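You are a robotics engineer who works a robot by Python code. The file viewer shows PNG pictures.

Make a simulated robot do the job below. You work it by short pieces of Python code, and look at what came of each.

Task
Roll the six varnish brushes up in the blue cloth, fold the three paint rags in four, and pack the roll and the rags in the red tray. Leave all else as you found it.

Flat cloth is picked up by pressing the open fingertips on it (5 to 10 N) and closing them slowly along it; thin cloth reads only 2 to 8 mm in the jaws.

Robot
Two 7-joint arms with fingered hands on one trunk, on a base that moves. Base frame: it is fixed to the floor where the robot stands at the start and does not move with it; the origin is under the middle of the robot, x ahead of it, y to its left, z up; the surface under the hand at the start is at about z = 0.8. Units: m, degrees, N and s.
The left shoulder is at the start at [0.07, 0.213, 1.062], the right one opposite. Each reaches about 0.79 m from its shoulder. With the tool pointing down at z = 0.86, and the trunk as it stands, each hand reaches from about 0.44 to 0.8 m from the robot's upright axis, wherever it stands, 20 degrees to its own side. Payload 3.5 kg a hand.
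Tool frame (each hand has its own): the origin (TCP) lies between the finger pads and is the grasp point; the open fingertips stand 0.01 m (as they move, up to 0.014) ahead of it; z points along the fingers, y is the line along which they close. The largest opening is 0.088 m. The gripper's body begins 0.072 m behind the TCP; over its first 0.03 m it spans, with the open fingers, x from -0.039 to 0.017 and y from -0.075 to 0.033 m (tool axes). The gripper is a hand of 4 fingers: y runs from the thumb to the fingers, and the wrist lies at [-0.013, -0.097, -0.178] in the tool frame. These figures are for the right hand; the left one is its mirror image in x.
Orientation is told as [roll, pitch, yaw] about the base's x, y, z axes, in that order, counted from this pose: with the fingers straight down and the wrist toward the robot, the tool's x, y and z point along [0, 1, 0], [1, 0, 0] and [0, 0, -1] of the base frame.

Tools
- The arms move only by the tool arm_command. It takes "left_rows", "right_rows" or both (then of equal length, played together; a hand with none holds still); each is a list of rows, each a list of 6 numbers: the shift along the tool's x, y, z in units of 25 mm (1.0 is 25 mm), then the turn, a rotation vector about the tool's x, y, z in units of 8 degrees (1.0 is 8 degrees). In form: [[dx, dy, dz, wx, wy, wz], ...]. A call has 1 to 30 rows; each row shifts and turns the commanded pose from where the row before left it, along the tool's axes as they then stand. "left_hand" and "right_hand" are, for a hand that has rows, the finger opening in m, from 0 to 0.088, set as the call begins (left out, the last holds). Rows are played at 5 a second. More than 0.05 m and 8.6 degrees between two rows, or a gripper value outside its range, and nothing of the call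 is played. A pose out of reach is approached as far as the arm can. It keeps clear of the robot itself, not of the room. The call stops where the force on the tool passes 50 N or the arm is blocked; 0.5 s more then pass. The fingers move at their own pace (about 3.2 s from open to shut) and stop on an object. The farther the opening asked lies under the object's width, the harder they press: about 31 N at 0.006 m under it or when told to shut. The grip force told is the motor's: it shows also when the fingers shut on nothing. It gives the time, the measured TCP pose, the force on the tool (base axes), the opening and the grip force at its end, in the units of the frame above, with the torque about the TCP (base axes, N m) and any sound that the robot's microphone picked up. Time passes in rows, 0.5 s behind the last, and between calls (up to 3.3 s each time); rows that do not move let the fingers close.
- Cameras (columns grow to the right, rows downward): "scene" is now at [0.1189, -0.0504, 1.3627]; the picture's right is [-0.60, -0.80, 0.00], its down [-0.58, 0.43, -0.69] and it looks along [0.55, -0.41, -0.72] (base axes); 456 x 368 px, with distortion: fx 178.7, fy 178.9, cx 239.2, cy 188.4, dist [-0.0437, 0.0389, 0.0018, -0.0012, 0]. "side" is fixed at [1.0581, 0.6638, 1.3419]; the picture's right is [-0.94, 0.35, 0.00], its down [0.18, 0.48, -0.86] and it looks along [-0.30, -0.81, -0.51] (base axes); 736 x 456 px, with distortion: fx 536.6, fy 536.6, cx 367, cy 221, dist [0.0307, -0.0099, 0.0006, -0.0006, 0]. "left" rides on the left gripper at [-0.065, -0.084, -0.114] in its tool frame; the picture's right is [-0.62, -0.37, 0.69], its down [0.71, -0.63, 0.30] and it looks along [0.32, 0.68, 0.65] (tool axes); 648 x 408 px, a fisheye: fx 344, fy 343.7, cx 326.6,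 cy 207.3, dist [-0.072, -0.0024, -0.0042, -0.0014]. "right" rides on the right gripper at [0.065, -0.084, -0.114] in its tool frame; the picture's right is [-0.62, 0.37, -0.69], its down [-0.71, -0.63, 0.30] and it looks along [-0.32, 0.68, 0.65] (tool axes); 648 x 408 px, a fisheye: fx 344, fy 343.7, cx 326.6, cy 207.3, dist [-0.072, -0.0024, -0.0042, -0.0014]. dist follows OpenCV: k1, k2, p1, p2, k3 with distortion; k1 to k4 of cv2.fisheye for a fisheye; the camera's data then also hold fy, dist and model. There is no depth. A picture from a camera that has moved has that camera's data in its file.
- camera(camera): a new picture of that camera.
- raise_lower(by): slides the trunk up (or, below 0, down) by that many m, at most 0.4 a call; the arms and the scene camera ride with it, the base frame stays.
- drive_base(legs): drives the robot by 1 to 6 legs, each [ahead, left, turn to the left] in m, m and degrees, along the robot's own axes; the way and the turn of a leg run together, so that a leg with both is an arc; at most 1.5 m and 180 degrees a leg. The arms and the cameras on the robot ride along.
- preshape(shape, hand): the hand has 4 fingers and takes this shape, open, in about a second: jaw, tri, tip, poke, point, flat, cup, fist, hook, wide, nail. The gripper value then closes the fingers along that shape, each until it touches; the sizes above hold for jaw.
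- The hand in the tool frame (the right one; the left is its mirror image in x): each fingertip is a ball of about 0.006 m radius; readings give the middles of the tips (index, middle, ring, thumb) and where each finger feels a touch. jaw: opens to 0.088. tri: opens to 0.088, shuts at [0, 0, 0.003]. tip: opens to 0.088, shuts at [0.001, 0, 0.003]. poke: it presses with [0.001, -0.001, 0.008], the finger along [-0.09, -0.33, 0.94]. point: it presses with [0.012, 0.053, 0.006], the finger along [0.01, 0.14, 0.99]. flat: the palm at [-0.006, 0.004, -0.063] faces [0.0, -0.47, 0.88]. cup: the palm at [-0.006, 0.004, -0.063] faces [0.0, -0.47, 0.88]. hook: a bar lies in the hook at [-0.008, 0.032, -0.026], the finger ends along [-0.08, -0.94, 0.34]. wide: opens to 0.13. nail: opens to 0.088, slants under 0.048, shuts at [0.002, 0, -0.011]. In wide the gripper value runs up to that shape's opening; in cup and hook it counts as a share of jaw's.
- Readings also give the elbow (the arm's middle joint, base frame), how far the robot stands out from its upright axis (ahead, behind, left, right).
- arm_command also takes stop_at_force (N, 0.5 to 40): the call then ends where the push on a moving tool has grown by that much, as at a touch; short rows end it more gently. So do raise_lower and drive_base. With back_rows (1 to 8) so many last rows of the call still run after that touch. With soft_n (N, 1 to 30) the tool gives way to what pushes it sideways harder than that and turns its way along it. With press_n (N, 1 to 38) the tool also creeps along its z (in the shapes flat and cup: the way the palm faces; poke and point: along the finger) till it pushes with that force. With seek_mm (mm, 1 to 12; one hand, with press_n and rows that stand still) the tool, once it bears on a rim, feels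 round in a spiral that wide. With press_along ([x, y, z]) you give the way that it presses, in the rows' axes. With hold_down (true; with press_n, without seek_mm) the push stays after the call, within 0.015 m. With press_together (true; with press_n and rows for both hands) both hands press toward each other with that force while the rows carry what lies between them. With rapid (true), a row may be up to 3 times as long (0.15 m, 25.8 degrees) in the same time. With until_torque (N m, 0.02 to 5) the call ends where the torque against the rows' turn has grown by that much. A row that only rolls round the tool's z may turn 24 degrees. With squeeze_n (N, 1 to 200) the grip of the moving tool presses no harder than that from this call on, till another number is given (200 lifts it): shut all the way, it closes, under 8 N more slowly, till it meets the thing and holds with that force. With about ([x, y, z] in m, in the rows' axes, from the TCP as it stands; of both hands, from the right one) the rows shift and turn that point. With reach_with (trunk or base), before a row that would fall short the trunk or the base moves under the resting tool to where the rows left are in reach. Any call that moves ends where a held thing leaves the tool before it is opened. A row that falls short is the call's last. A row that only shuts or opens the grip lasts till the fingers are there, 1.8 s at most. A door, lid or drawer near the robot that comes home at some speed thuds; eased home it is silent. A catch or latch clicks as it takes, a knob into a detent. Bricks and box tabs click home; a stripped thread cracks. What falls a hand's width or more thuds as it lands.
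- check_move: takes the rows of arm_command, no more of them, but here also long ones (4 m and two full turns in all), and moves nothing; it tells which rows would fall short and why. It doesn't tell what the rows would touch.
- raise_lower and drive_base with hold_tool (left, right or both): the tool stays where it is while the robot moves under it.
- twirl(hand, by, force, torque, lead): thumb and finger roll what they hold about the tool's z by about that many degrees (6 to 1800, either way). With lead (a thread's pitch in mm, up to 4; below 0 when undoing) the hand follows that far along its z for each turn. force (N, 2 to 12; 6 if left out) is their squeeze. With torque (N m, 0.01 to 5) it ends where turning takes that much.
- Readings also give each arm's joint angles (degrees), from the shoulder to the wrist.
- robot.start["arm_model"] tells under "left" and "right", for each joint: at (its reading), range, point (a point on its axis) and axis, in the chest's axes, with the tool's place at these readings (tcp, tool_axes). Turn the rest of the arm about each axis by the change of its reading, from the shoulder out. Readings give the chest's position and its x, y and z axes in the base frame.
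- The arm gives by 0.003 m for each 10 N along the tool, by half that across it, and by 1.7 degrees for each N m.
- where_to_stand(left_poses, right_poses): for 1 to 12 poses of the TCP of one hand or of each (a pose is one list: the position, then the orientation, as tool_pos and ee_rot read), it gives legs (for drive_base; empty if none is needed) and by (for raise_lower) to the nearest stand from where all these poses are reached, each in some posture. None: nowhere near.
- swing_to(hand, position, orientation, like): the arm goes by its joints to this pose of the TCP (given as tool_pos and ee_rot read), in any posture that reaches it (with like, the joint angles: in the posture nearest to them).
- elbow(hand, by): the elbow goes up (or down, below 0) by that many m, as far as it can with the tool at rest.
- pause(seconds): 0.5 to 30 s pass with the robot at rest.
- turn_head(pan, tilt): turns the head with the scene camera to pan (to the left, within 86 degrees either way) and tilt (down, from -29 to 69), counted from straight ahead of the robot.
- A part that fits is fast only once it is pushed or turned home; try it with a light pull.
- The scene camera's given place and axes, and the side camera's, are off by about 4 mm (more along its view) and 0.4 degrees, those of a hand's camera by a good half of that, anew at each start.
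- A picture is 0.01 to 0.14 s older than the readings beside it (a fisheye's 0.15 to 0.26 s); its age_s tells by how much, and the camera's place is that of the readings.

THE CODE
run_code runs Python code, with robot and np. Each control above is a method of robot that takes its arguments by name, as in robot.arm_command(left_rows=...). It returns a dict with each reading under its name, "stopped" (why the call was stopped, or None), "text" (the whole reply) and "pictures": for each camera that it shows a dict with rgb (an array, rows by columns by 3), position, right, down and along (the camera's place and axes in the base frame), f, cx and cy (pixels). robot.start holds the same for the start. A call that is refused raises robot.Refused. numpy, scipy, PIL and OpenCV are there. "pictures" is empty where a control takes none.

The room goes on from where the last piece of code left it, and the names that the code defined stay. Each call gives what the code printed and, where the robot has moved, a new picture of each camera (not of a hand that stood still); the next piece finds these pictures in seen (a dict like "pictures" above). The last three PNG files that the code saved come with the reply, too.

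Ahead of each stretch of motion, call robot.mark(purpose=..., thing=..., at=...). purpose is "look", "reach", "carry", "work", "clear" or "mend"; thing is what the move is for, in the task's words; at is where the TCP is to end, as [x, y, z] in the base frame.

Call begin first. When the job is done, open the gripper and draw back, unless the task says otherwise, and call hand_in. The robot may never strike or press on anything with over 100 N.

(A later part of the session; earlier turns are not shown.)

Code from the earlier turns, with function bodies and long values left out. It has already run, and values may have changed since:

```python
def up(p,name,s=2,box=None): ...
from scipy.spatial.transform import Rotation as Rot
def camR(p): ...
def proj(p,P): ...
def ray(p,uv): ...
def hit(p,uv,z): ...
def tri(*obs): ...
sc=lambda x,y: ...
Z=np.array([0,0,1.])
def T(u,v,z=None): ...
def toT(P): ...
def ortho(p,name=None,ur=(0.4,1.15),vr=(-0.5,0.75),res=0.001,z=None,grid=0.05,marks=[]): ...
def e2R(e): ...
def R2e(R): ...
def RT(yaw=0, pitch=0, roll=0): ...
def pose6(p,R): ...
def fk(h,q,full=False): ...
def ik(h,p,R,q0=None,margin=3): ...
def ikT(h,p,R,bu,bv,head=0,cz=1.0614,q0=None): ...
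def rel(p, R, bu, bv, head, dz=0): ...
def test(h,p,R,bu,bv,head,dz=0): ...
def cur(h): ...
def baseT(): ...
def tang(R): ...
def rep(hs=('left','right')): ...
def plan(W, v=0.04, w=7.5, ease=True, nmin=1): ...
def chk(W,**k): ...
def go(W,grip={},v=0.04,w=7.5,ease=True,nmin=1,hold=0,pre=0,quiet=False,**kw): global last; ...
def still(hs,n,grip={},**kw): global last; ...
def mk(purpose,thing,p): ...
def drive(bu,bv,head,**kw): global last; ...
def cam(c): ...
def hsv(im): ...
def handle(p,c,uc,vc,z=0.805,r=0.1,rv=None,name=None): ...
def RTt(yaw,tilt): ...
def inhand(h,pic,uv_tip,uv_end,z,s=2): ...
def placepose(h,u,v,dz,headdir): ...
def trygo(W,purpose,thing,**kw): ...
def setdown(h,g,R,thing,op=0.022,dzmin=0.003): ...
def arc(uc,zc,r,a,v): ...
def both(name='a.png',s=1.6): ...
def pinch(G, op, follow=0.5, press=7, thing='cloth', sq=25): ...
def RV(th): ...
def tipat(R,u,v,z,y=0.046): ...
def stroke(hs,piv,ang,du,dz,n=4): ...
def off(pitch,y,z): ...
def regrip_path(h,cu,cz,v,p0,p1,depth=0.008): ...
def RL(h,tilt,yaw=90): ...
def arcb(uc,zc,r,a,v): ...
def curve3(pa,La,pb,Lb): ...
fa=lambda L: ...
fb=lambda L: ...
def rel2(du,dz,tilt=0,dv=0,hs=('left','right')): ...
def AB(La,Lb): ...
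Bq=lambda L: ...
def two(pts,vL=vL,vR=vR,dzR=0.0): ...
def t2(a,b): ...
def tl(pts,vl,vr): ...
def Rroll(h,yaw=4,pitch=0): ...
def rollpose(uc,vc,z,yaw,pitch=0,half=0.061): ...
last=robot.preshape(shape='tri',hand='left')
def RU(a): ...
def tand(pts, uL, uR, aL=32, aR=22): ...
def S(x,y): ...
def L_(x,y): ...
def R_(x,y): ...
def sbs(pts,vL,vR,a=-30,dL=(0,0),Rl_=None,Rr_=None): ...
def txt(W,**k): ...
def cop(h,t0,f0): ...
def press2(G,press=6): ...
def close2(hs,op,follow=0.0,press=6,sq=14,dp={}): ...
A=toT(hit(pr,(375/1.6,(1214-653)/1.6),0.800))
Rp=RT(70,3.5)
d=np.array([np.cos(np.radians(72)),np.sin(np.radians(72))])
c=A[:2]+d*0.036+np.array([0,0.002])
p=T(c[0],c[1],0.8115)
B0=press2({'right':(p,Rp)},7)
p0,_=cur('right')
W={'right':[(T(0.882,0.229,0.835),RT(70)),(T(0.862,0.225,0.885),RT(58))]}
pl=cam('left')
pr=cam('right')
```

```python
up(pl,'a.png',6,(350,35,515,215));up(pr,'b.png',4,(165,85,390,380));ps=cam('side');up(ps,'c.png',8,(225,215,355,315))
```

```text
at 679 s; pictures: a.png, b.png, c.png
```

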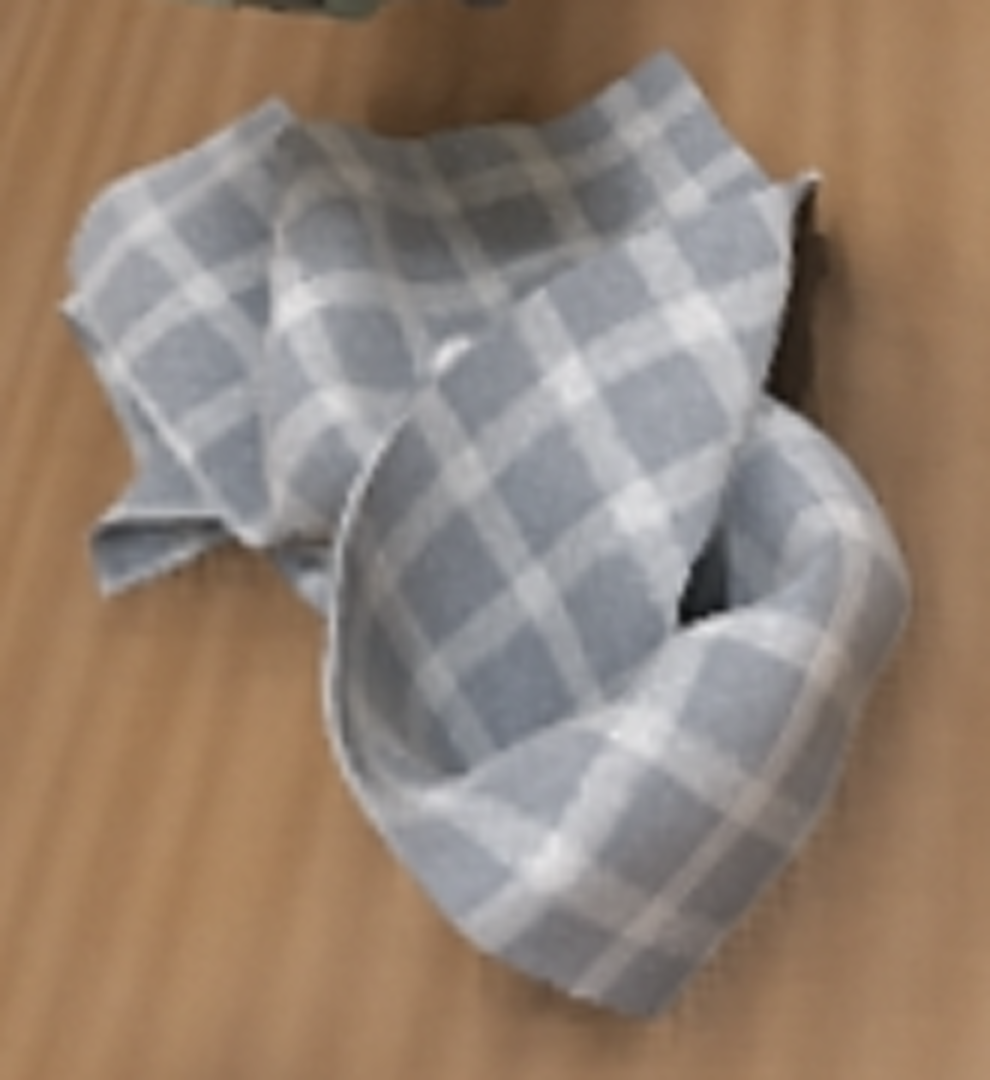

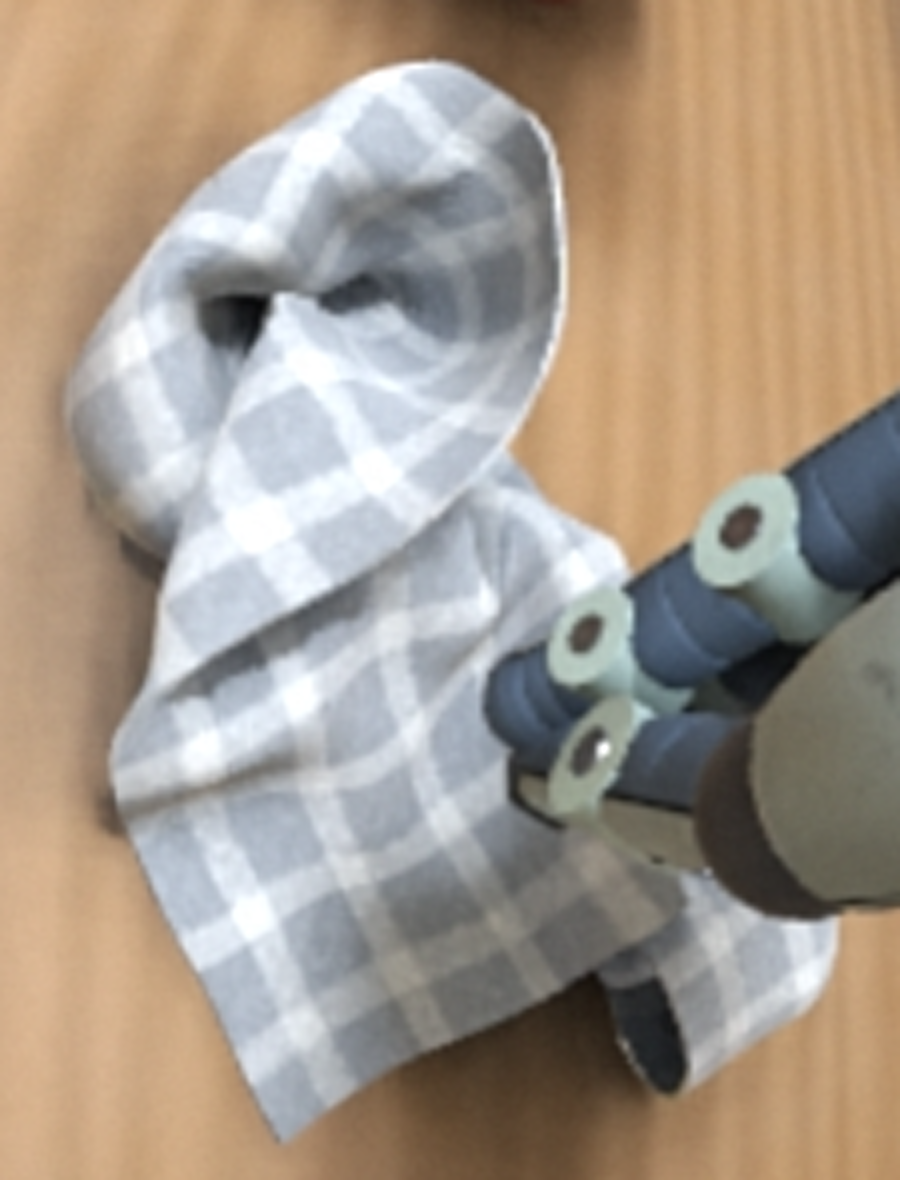

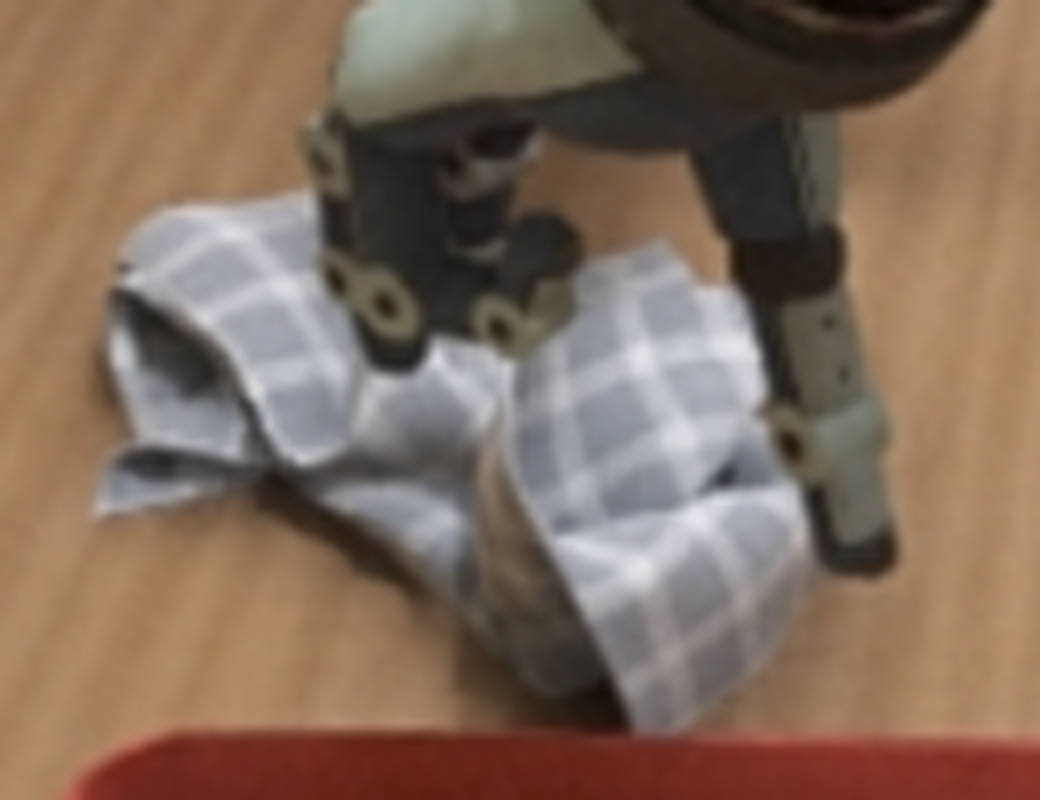

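```python
La=[(350+x/6,35+y/6) for x,y in [(530,295),(420,390),(355,480),(335,580),(330,700),(360,790),(440,900)]]
Lb=[(165+x/4,85+y/4) for x,y in [(180,685),(300,610),(410,535),(500,450),(545,370),(562,270),(550,150),(520,105),(440,62),(380,70)]]
print(curve3(pl,La,pr,Lb).round(4))
Ls=[(225+x/8,215+y/8) for x,y in [(560,310),(520,370),(503,420),(510,470),(545,540),(590,640),(630,725)]]
print(curve3(pr,Lb[2:8],ps,Ls).round(4))
```

```text
[[0.8652 0.2643 0.8402 0.0001]
 [0.8512 0.3097 0.882  0.0001]
 [0.8849 0.2979 0.8473 0.    ]
 [0.8759 0.3206 0.859  0.    ]
 [0.8764 0.3354 0.8545 0.    ]
 [0.8724 0.3456 0.8493 0.0002]
 [0.8642 0.3563 0.8393 0.    ]]
[[0.8871 0.2803 0.8075 0.    ]
 [0.8844 0.2857 0.8365 0.    ]
 [0.8745 0.2885 0.8575 0.0012]
 [0.8717 0.3009 0.8655 0.0005]
 [0.8778 0.3331 0.855  0.0001]
 [0.8736 0.3434 0.8512 0.0002]]
at 679 s; pictures: none, as the robot has not moved
```

```python
for a,b in [((695,320),(258,525)),((570,382),(375,470)),((640,520),(300,365)),((530,295),(412,530)),((420,390),(497,450)),((352,500),(550,350)),((335,620),(560,215)),((345,760),(515,110)),((668,50),(283,1142)),((640,735),(305,155))]:
    X,e=tri((pl,(350+a[0]/6,35+a[1]/6)),(pr,(165+b[0]/4,85+b[1]/4)));print(toT(X).round(4),np.round(e[0],4),(proj(ps,X)-[225,215])*8)
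```

```text
[0.8447 0.2636 0.829 ] 0.001 [722.6386 355.2194]
[0.8614 0.2759 0.834 ] 0.0008 [634.6076 368.0093]
[0.8518 0.2944 0.8249] 0.0003 [672.9247 457.2847]
[0.8649 0.2648 0.8409] 0.0002 [622.2701 309.9074]
[0.8789 0.2814 0.8434] 0.0004 [543.0688 344.1501]
[0.8857 0.3006 0.8466] 0.0003 [494.7009 385.0226]
[0.8811 0.3224 0.8525] 0.0012 [499.0399 424.6397]
[0.8739 0.3424 0.851 ] 0.0007 [521.2233 492.504 ]
[0.8715 0.1728 0.7952] 0.0012 [655.6217 250.9411]
[0.8444 0.33   0.8305] 0.0003 [688.0245 541.4001]
at 679 s; pictures: none, as the robot has not moved
```

```python
W={'left':[(T(0.865,0.355,0.915),RT(-15)),(T(0.883,0.317,0.872),RT(0)),(T(0.885,0.316,0.842),RT(2))],
   'right':[(T(0.82,0.14,0.92),RT(35)),(T(0.775,0.08,0.96),RU(20)@RT(15)),(T(0.75,0.06,0.985),RU(35)@RT(5))]}
ok=trygo(W,'reach','gray paint rag',grip={'left':0.036,'right':0.04},v=[0.025,0.018,0.012],pre=2)
pl=cam('left');pr=cam('right');both('a.png');ps=cam('side');up(ps,'c.png',8,(225,195,355,315))
```

```text
L t 684.0 uvz [0.8848 0.3145 0.842 ] ypr [ 2.  -0.   0.2] F [-0.7, -0.5, -0.8] gap 0.0364 grip 0.2 q [107, 12, 44, 84, 40, 15, -15] {}
R t 684.0 uvz [0.7497 0.0594 0.985 ] ypr [ 3.7  2.8 35.1] F [0.4, 1.7, 0.0] gap 0.039 grip 0.0 q [130, 65, 45, 128, 25, 9, -26] {}
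at 684 s; pictures: scene, right, left, side, a.png, c.png
```

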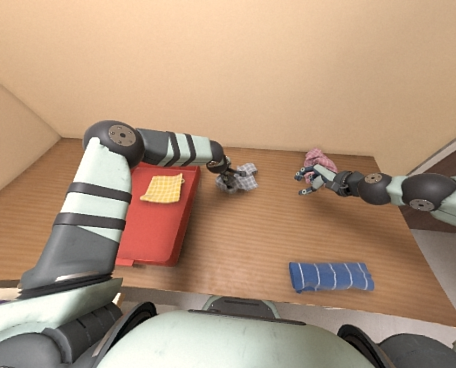

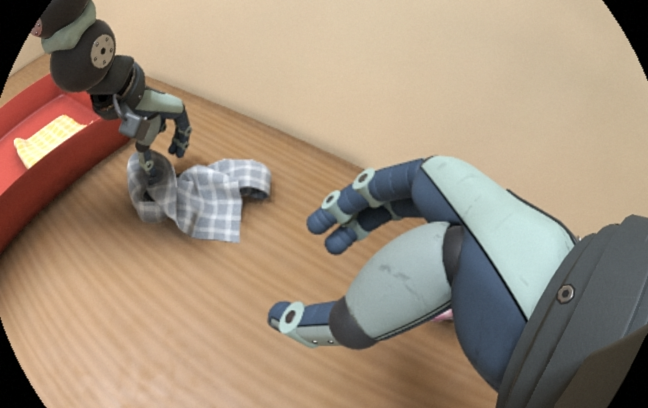

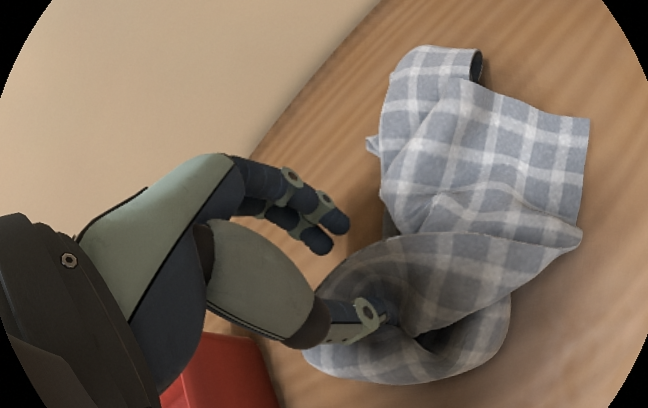

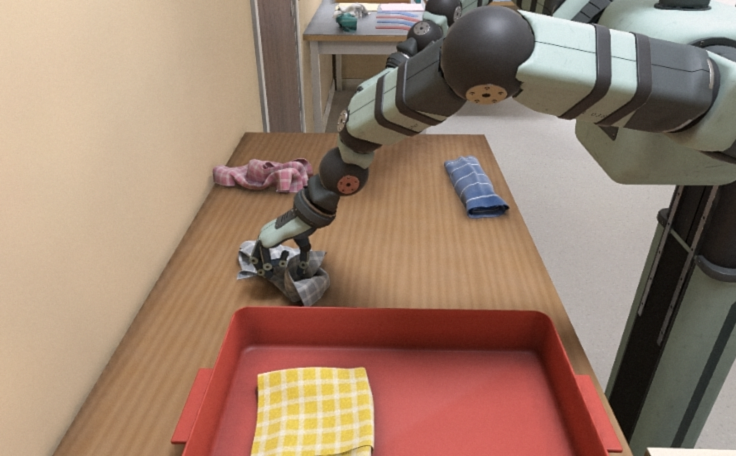

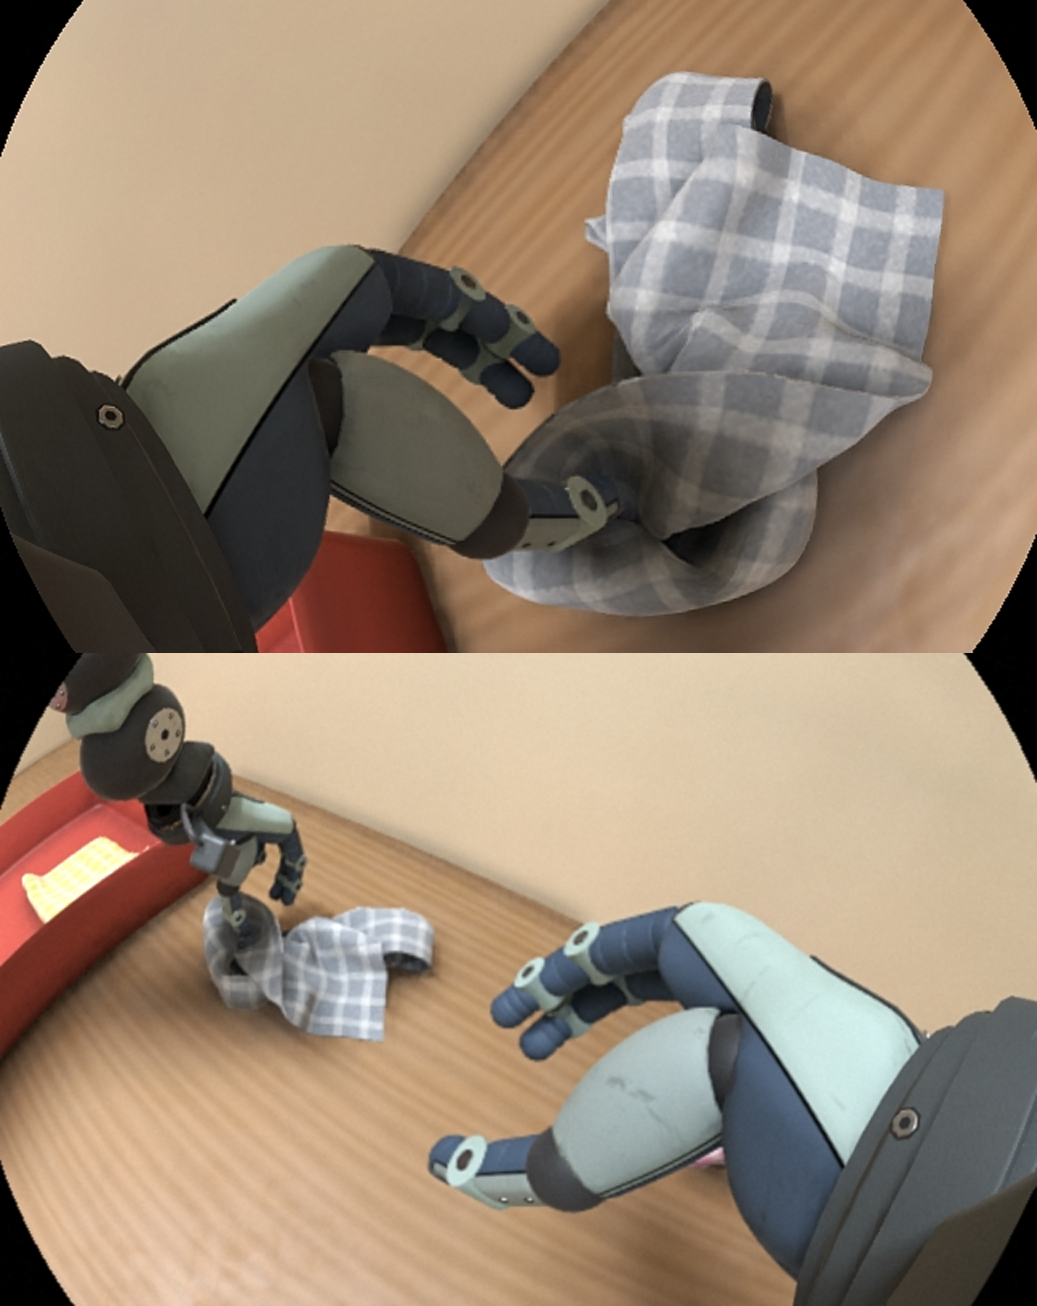

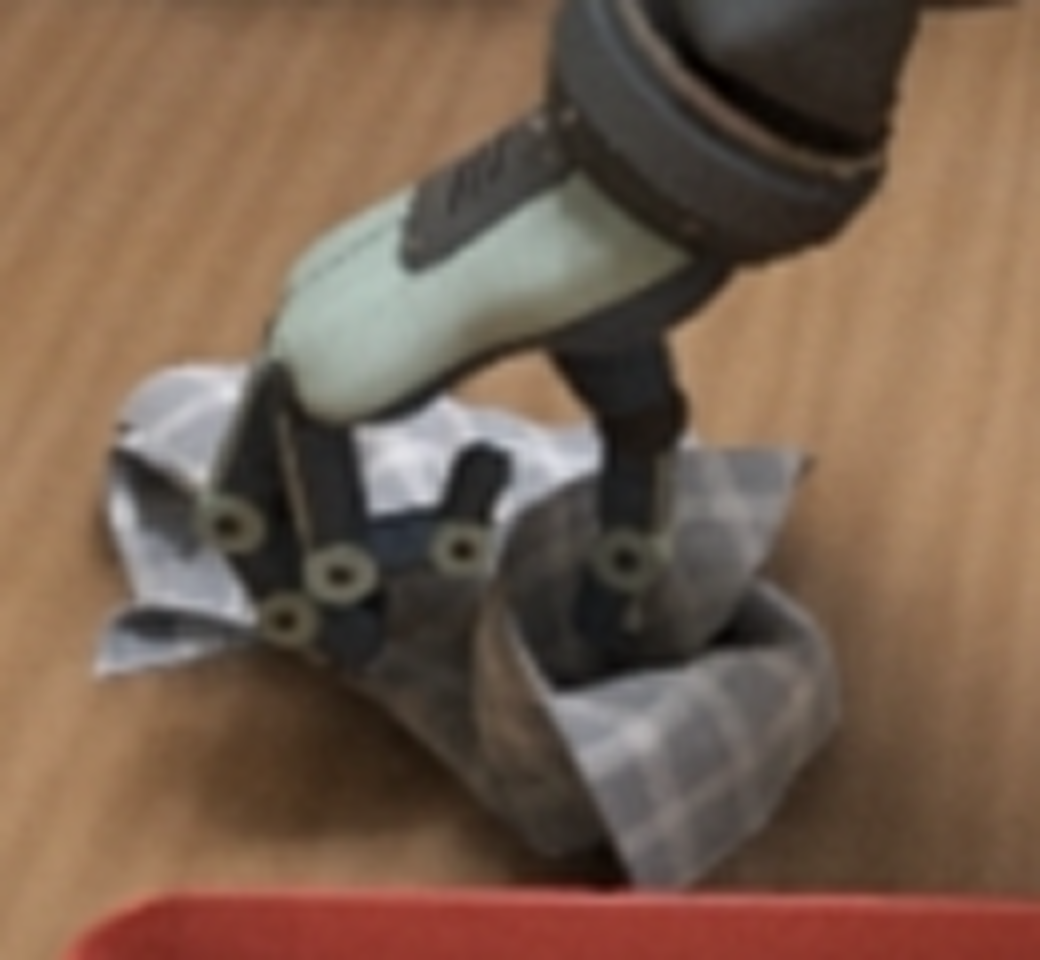

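```python
mk('work','gray paint rag',T(0.883,0.315,0.84))
go({'left':[(T(0.882,0.3145,0.8395),RT(2))]},grip={'left':0},nmin=7,hold=2,ease=False,squeeze_n=14)
W={'left':[(T(0.875,0.312,0.90),RT(0)),(T(0.83,0.29,1.02),RU(-8)@RT(-3)),(T(0.76,0.26,1.16),RU(-18)@RT(-5))]}
ok=trygo(W,'work','gray paint rag',v=[0.015,0.028,0.028])
pl=cam('left');pr=cam('right');both('a.png');ps=cam('side');up(ps,'b.png',3,(200,30,480,330));pc=cam('scene');up(pc,'c.png',4,(140,40,340,240))
```

```text
L t 688.2 uvz [0.8818 0.3154 0.8385] ypr [ 2.  -0.1 -0.2] F [-0.7, -1.0, -0.9] gap 0.0 grip 14.4 q [106, 13, 45, 84, 40, 16, -15] {}
L t 691.7 uvz [0.7594 0.2601 1.1604] ypr [ -4.6   1.5 -17.7] F [-0.6, -0.1, -1.3] gap 0.0 grip 14.2 q [147, 30, 67, 110, 55, -13, -1] {}
at 694 s; pictures: scene, left, side, a.png, b.png, c.png
```

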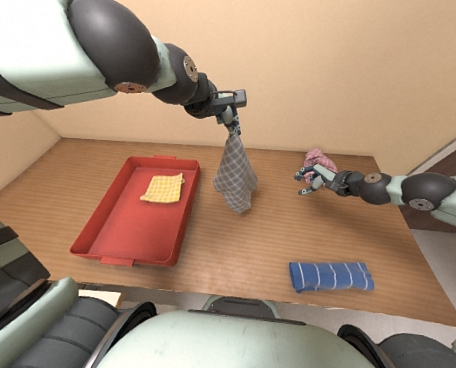

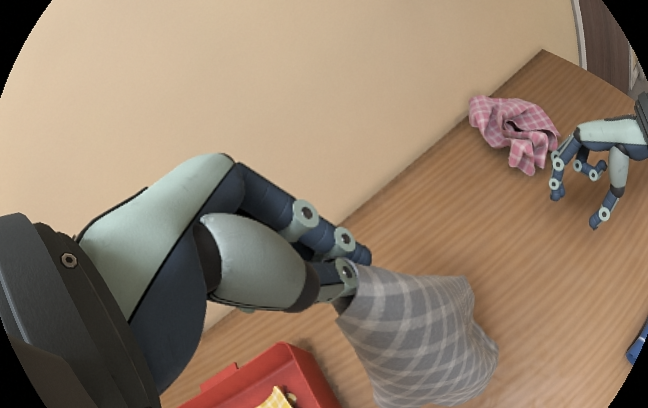

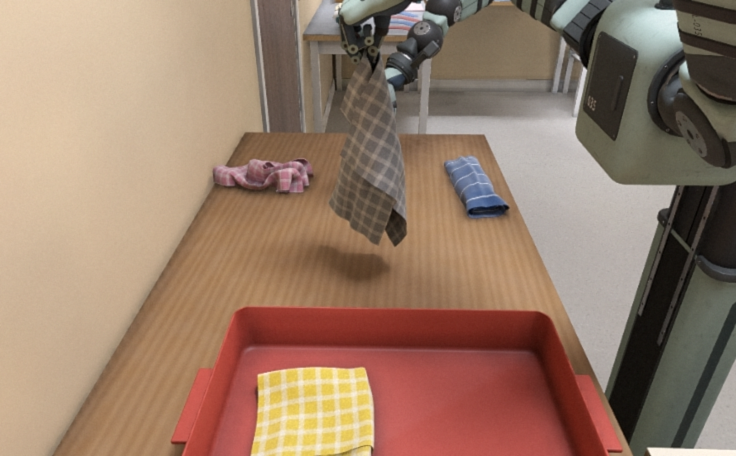

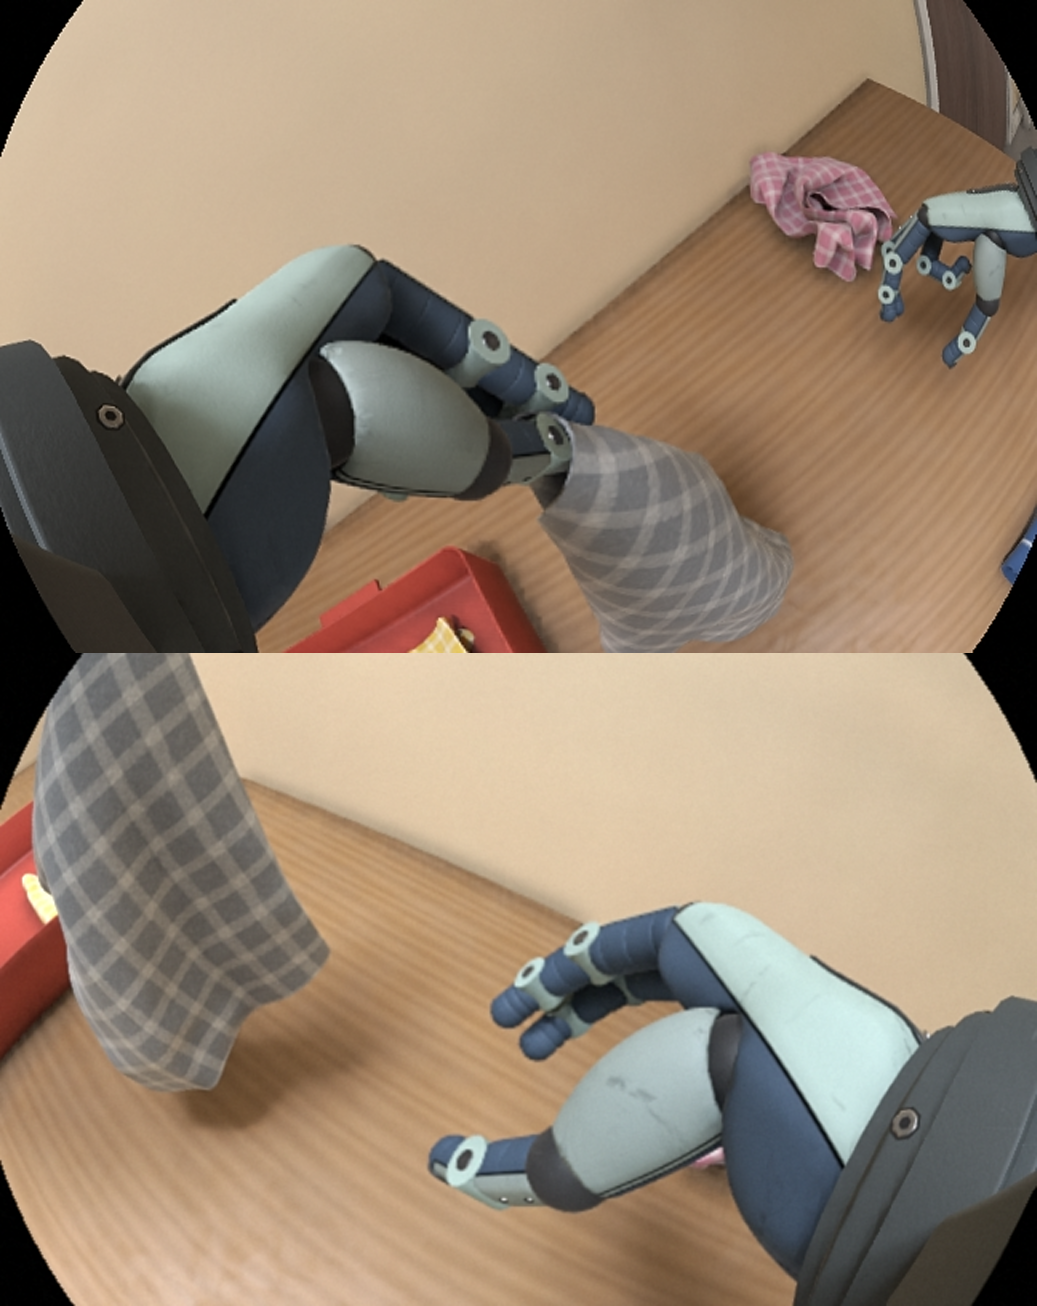

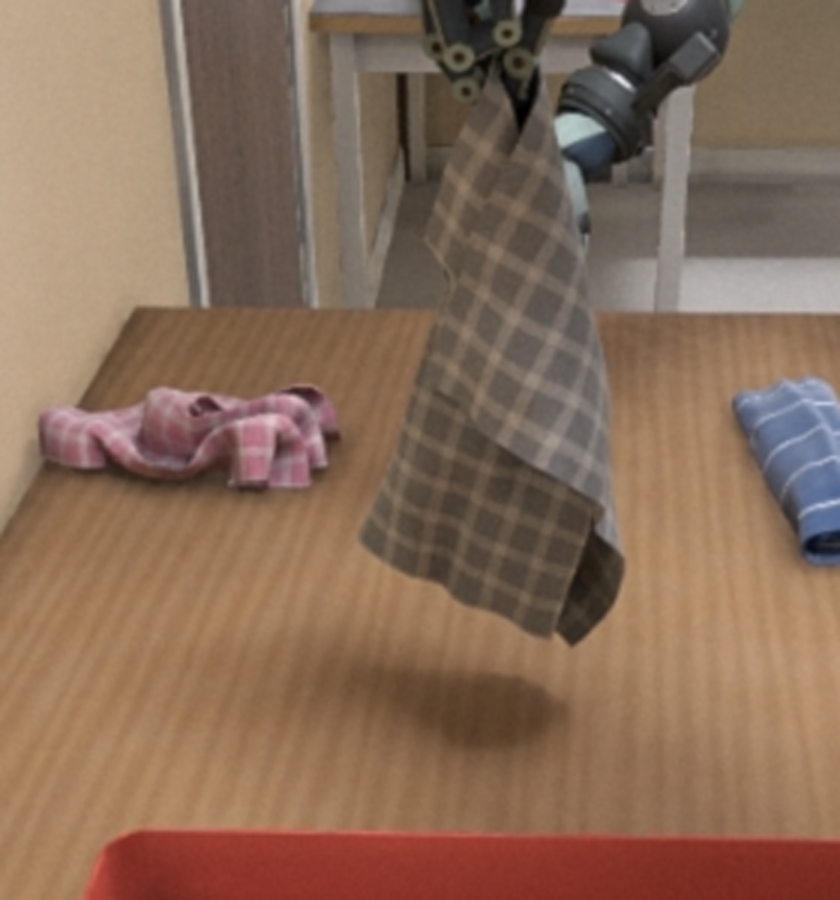

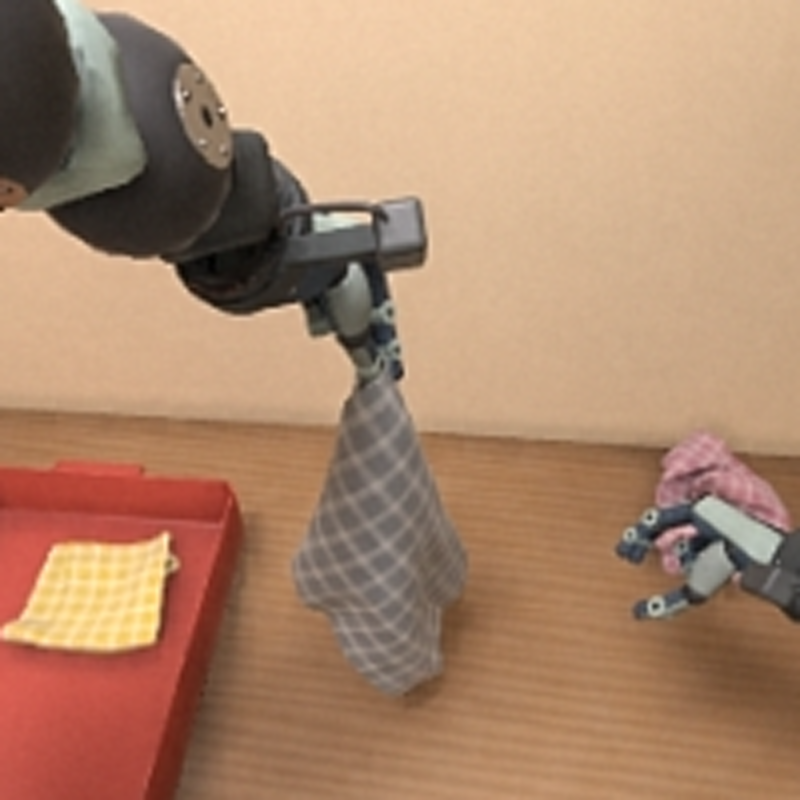

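```python
print([ (k,last[k]) for k in last if 'allow' in k])
Sx=lambda x,y:(200+x/3,30+y/3)
Cx=lambda x,y:(140+x/4,40+y/4)
print('far fold',toT(tri((ps,Sx(361,540)),(pr,R_(330,953)))[0]).round(3),tri((ps,Sx(361,540)),(pr,R_(330,953)))[1])
for nm,s in [('C1',Sx(553,637)),('C2',Sx(573,645)),('A1',Sx(435,392)),('D',Sx(427,240)),('knee',Sx(602,507)),('knee2',Sx(625,562))]:
    print(nm)
    for z in np.arange(0.84,1.12,0.02):
        X=hit(ps,s,z);t=toT(X)
        if 0.2<t[1]<0.36: print('  ',t.round(3),'scene',((proj(pc,X)-[140,40])*4).round(),'right',(proj(pr,X)*1.6+[0,653]).round(),'dist',np.linalg.norm(X-cur('left')[0]).round(3))
```

```text
[("left joints allow a turn about the tool's z of", [180.0, -80.0])]
far fold [0.841 0.197 0.887] [np.float64(0.0009029569908236883), np.float64(0.0009029569908238674)]
C1
   [0.729 0.225 0.84 ] scene [418. 670.] right [ 187. 1098.] dist 0.324
   [0.729 0.256 0.86 ] scene [385. 656.] right [ 150. 1050.] dist 0.302
   [0.73  0.287 0.88 ] scene [351. 642.] right [ 116. 1002.] dist 0.283
   [0.73  0.319 0.9  ] scene [315. 628.] right [ 88. 955.] dist 0.268
   [0.731 0.35  0.92 ] scene [277. 612.] right [ 64. 911.] dist 0.258
C2
   [0.718 0.233 0.84 ] scene [409. 680.] right [ 168. 1102.] dist 0.324
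   [0.718 0.264 0.86 ] scene [376. 666.] right [ 132. 1054.] dist 0.303
   [0.719 0.295 0.88 ] scene [341. 652.] right [ 100. 1006.] dist 0.285
   [0.72  0.326 0.9  ] scene [305. 637.] right [ 73. 959.] dist 0.271
   [0.721 0.357 0.92 ] scene [267. 621.] right [ 51. 915.] dist 0.262
A1
   [0.793 0.241 1.   ] scene [409. 505.] right [203. 793.] dist 0.165
   [0.79  0.286 1.02 ] scene [352. 487.] right [154. 743.] dist 0.146
   [0.787 0.331 1.04 ] scene [293. 468.] right [118. 704.] dist 0.142
D
   [0.795 0.238 1.08 ] scene [415. 428.] right [215. 632.] dist 0.091
   [0.791 0.297 1.1  ] scene [332. 406.] right [156. 603.] dist 0.077
   [0.787 0.355 1.12 ] scene [244. 382.] right [119. 588.] dist 0.107
knee
   [0.703 0.216 0.92 ] scene [430. 652.] right [ 124. 1051.] dist 0.251
   [0.705 0.253 0.94 ] scene [385. 634.] right [ 81. 981.] dist 0.227
   [0.707 0.291 0.96 ] scene [338. 615.] right [ 49. 918.] dist 0.209
   [0.708 0.328 0.98 ] scene [289. 596.] right [ 26. 862.] dist 0.199
knee2
   [0.688 0.207 0.88 ] scene [437. 690.] right [ 141. 1126.] dist 0.294
   [0.691 0.242 0.9  ] scene [397. 674.] right [  97. 1063.] dist 0.27
   [0.693 0.276 0.92 ] scene [356. 657.] right [  62. 1001.] dist 0.25
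   [0.695 0.311 0.94 ] scene [313. 639.] right [ 35. 944.] dist 0.235
   [0.697 0.346 0.96 ] scene [268. 620.] right [ 15. 892.] dist 0.226
at 694 s; pictures: none, as the robot has not moved
```

```python
def RZ(a): return Rot.from_euler('z',a,degrees=True).as_matrix()
for yl,roll in [(68,-10),(60,-15),(55,-18)]:
    W={'left':[(T(0.80,0.26,1.245),RU(roll)@RT(yl))],'right':[(T(0.70,0.12,0.965),RZ(-38)@RU(80)@RT(0))]}
    print(yl,txt(W,v=0.03,w=6))
```

```text
68 13 rows: left hand would fall short: row 11, 12, 13 (row 11: the arm would meet the robot's body; short by 0.007 m and 5.0 degrees; no clear posture reaches the last pose from here; it does with the base 0.071 m ahead and -0.071 to the left; it does with the tool turned by [-11.0, 10.0, -1.0] degrees about the base axes; with reach_with the robot looks for a place from which the rows are in reach)
60 11 rows: left hand would fall short: row 10, 11 (row 10: the arm would meet the robot's body; short by 0.003 m and 2.0 degrees; the last pose is in reach with the trunk moved by 0.1 m; with reach_with the robot looks for a place from which the rows are in reach)
55 10 rows: every row is in reach
at 696 s; pictures: scene, side
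```

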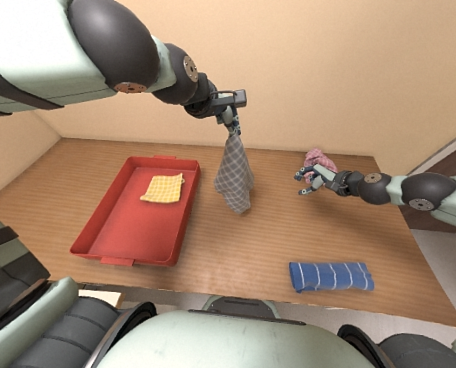

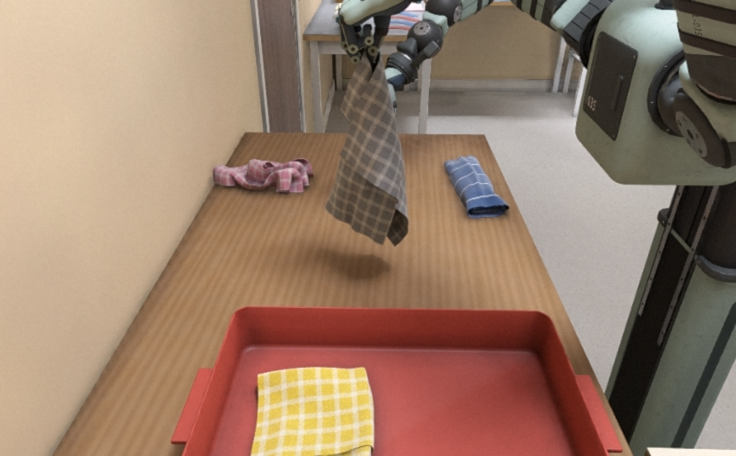

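```python
for yl,roll in [(65,-32),(60,-28),(55,-22)]:
    W={'left':[(T(0.80,0.26,1.24),RU(roll)@RT(yl))],'right':[(T(0.70,0.12,0.965),RZ(-38)@RU(80)@RT(0))]}
    if trygo(W,'reach','gray paint rag',v=0.03,w=5.5): break
robot.pause(seconds=1.0)
pl=cam('left');pr=cam('right');both('a.png');ps=cam('side');up(ps,'b.png',3,(200,0,480,300));pc=cam('scene');up(pc,'c.png',4,(140,30,340,230))
```

```text
L t 699.1 uvz [0.8003 0.2597 1.24  ] ypr [ 60.9 -28.6 -15.2] F [-0.6, 0.5, -1.6] gap 0.0 grip 14.4 q [152, -10, 33, 56, 70, -72, 32] {}
R t 699.1 uvz [0.6998 0.119  0.9648] ypr [-37.8  -0.   79.8] F [0.8, 1.8, -1.5] gap 0.0388 grip 0.2 q [36, 47, 80, 144, -83, 37, -96] {}
at 701 s; pictures: scene, right, left, side, a.png, b.png, c.png
```

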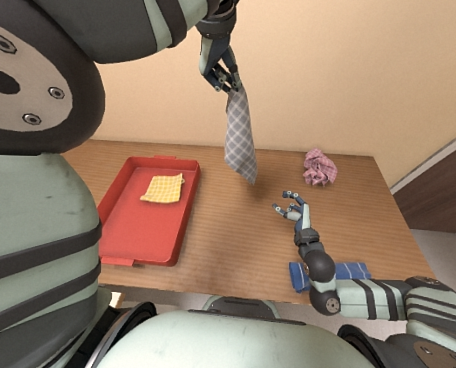

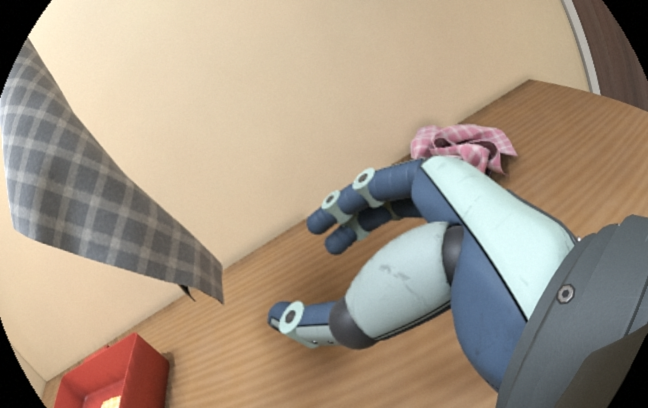

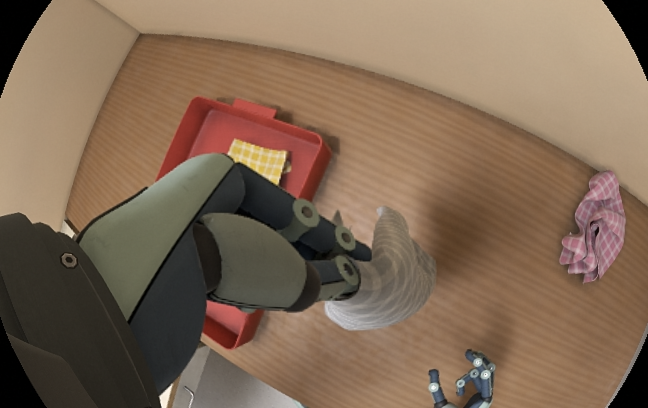

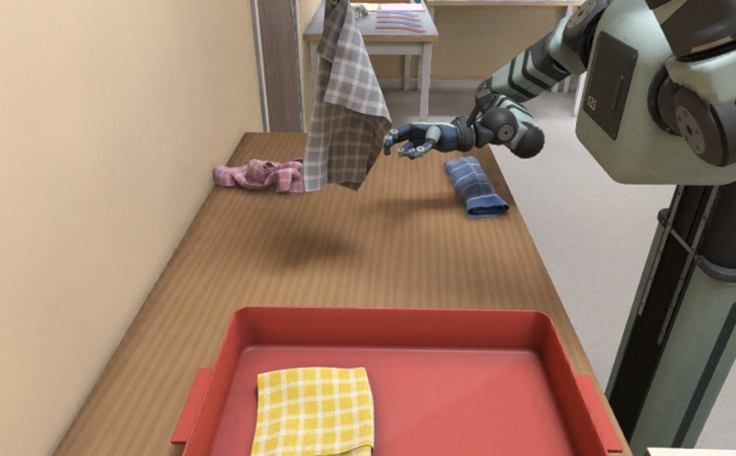

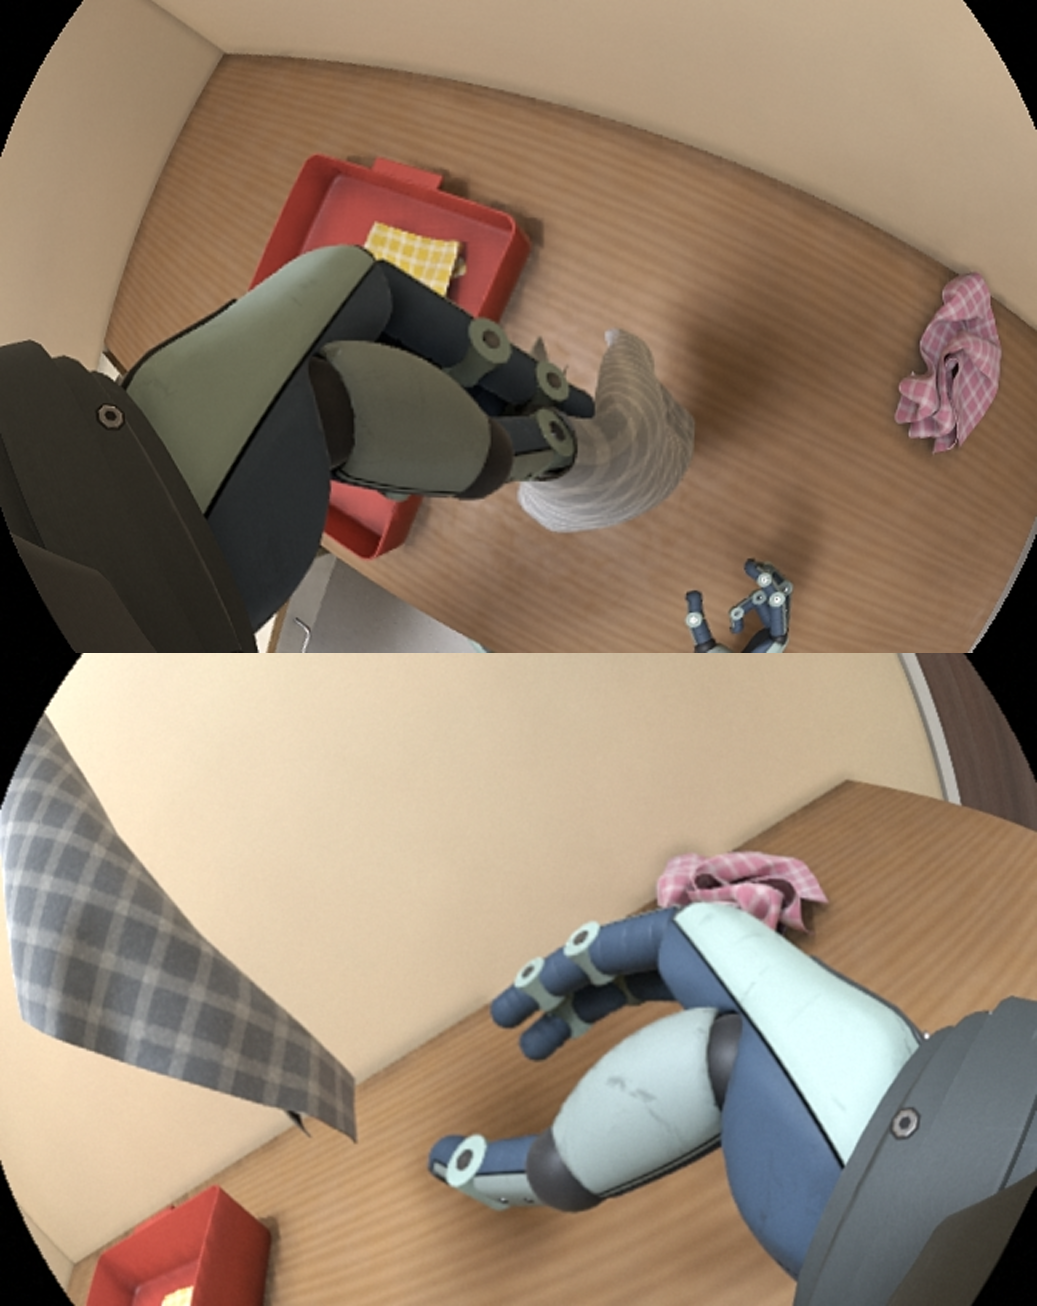

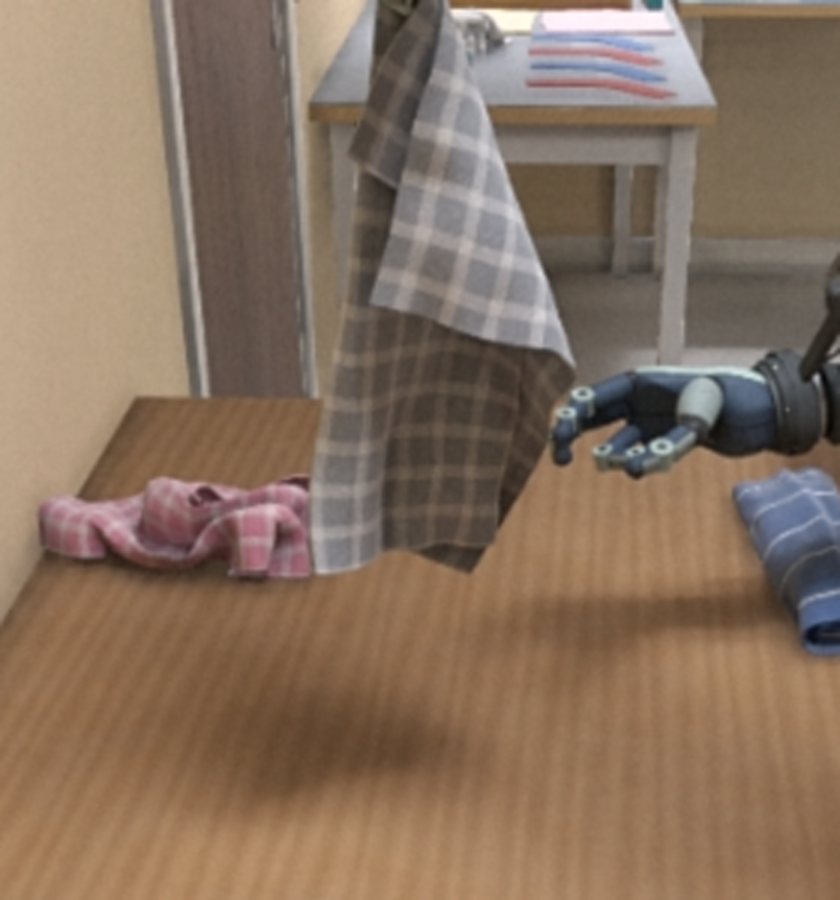

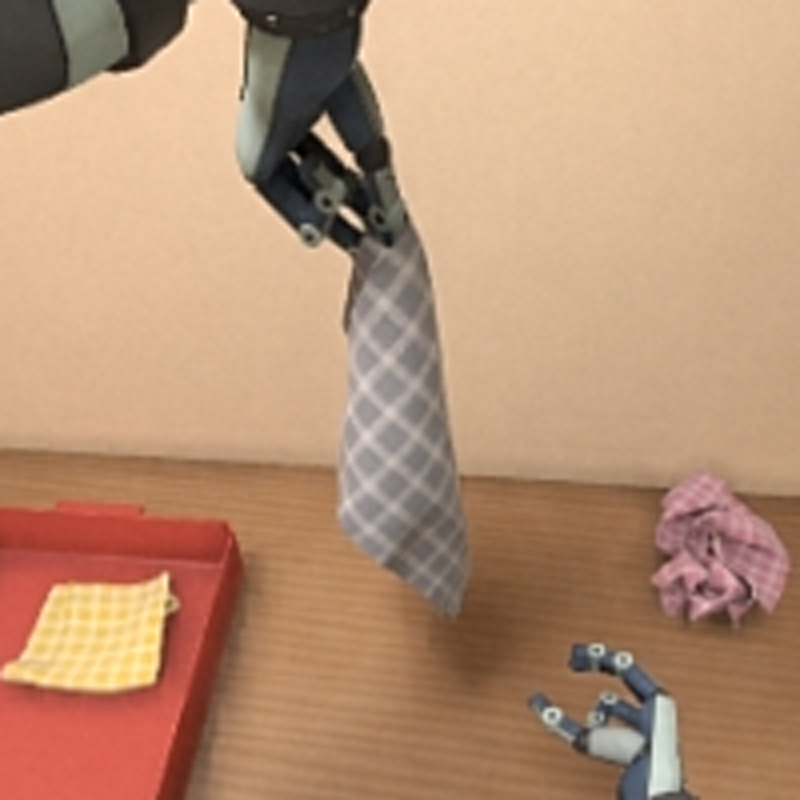

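```python
Sx=lambda x,y:(200+x/3,y/3)
Cx=lambda x,y:(140+x/4,30+y/4)
def show(nm,*o):
    X,e=tri(*o);print(nm,toT(X).round(4),np.round(e,4));return X
C2=show('C2',(ps,Sx(470,573)),(pr,R_(356,1142)),(pc,Cx(456,620)))
show('C2 s-r',(ps,Sx(470,573)),(pr,R_(356,1142)));show('C2 c-r',(pc,Cx(456,620)),(pr,R_(356,1142)))
K=show('knee',(ps,Sx(575,368)),(pr,R_(22,1017)),(pc,Cx(340,515)))
C1=show('C1',(ps,Sx(493,545)),(pr,R_(311,1137)))
up(pr,'a.png',5,(100,190,260,330))
a=cam('right');b=cam('side');up(a,'b.png',5,(100,190,260,330));up(b,'c.png',8,(295,110,405,205))
```

```text
C2 [0.7742 0.2014 0.9273] [0.0026 0.0046 0.0045]
C2 s-r [0.7756 0.2063 0.9278] [0.0016 0.0016]
C2 c-r [0.7654 0.1989 0.9346] [0.0027 0.0027]
knee [0.7306 0.2845 1.0826] [0.0089 0.0029 0.008 ]
C1 [0.7625 0.2143 0.9493] [0.0016 0.0016]
at 701 s; pictures: a.png, b.png, c.png
```

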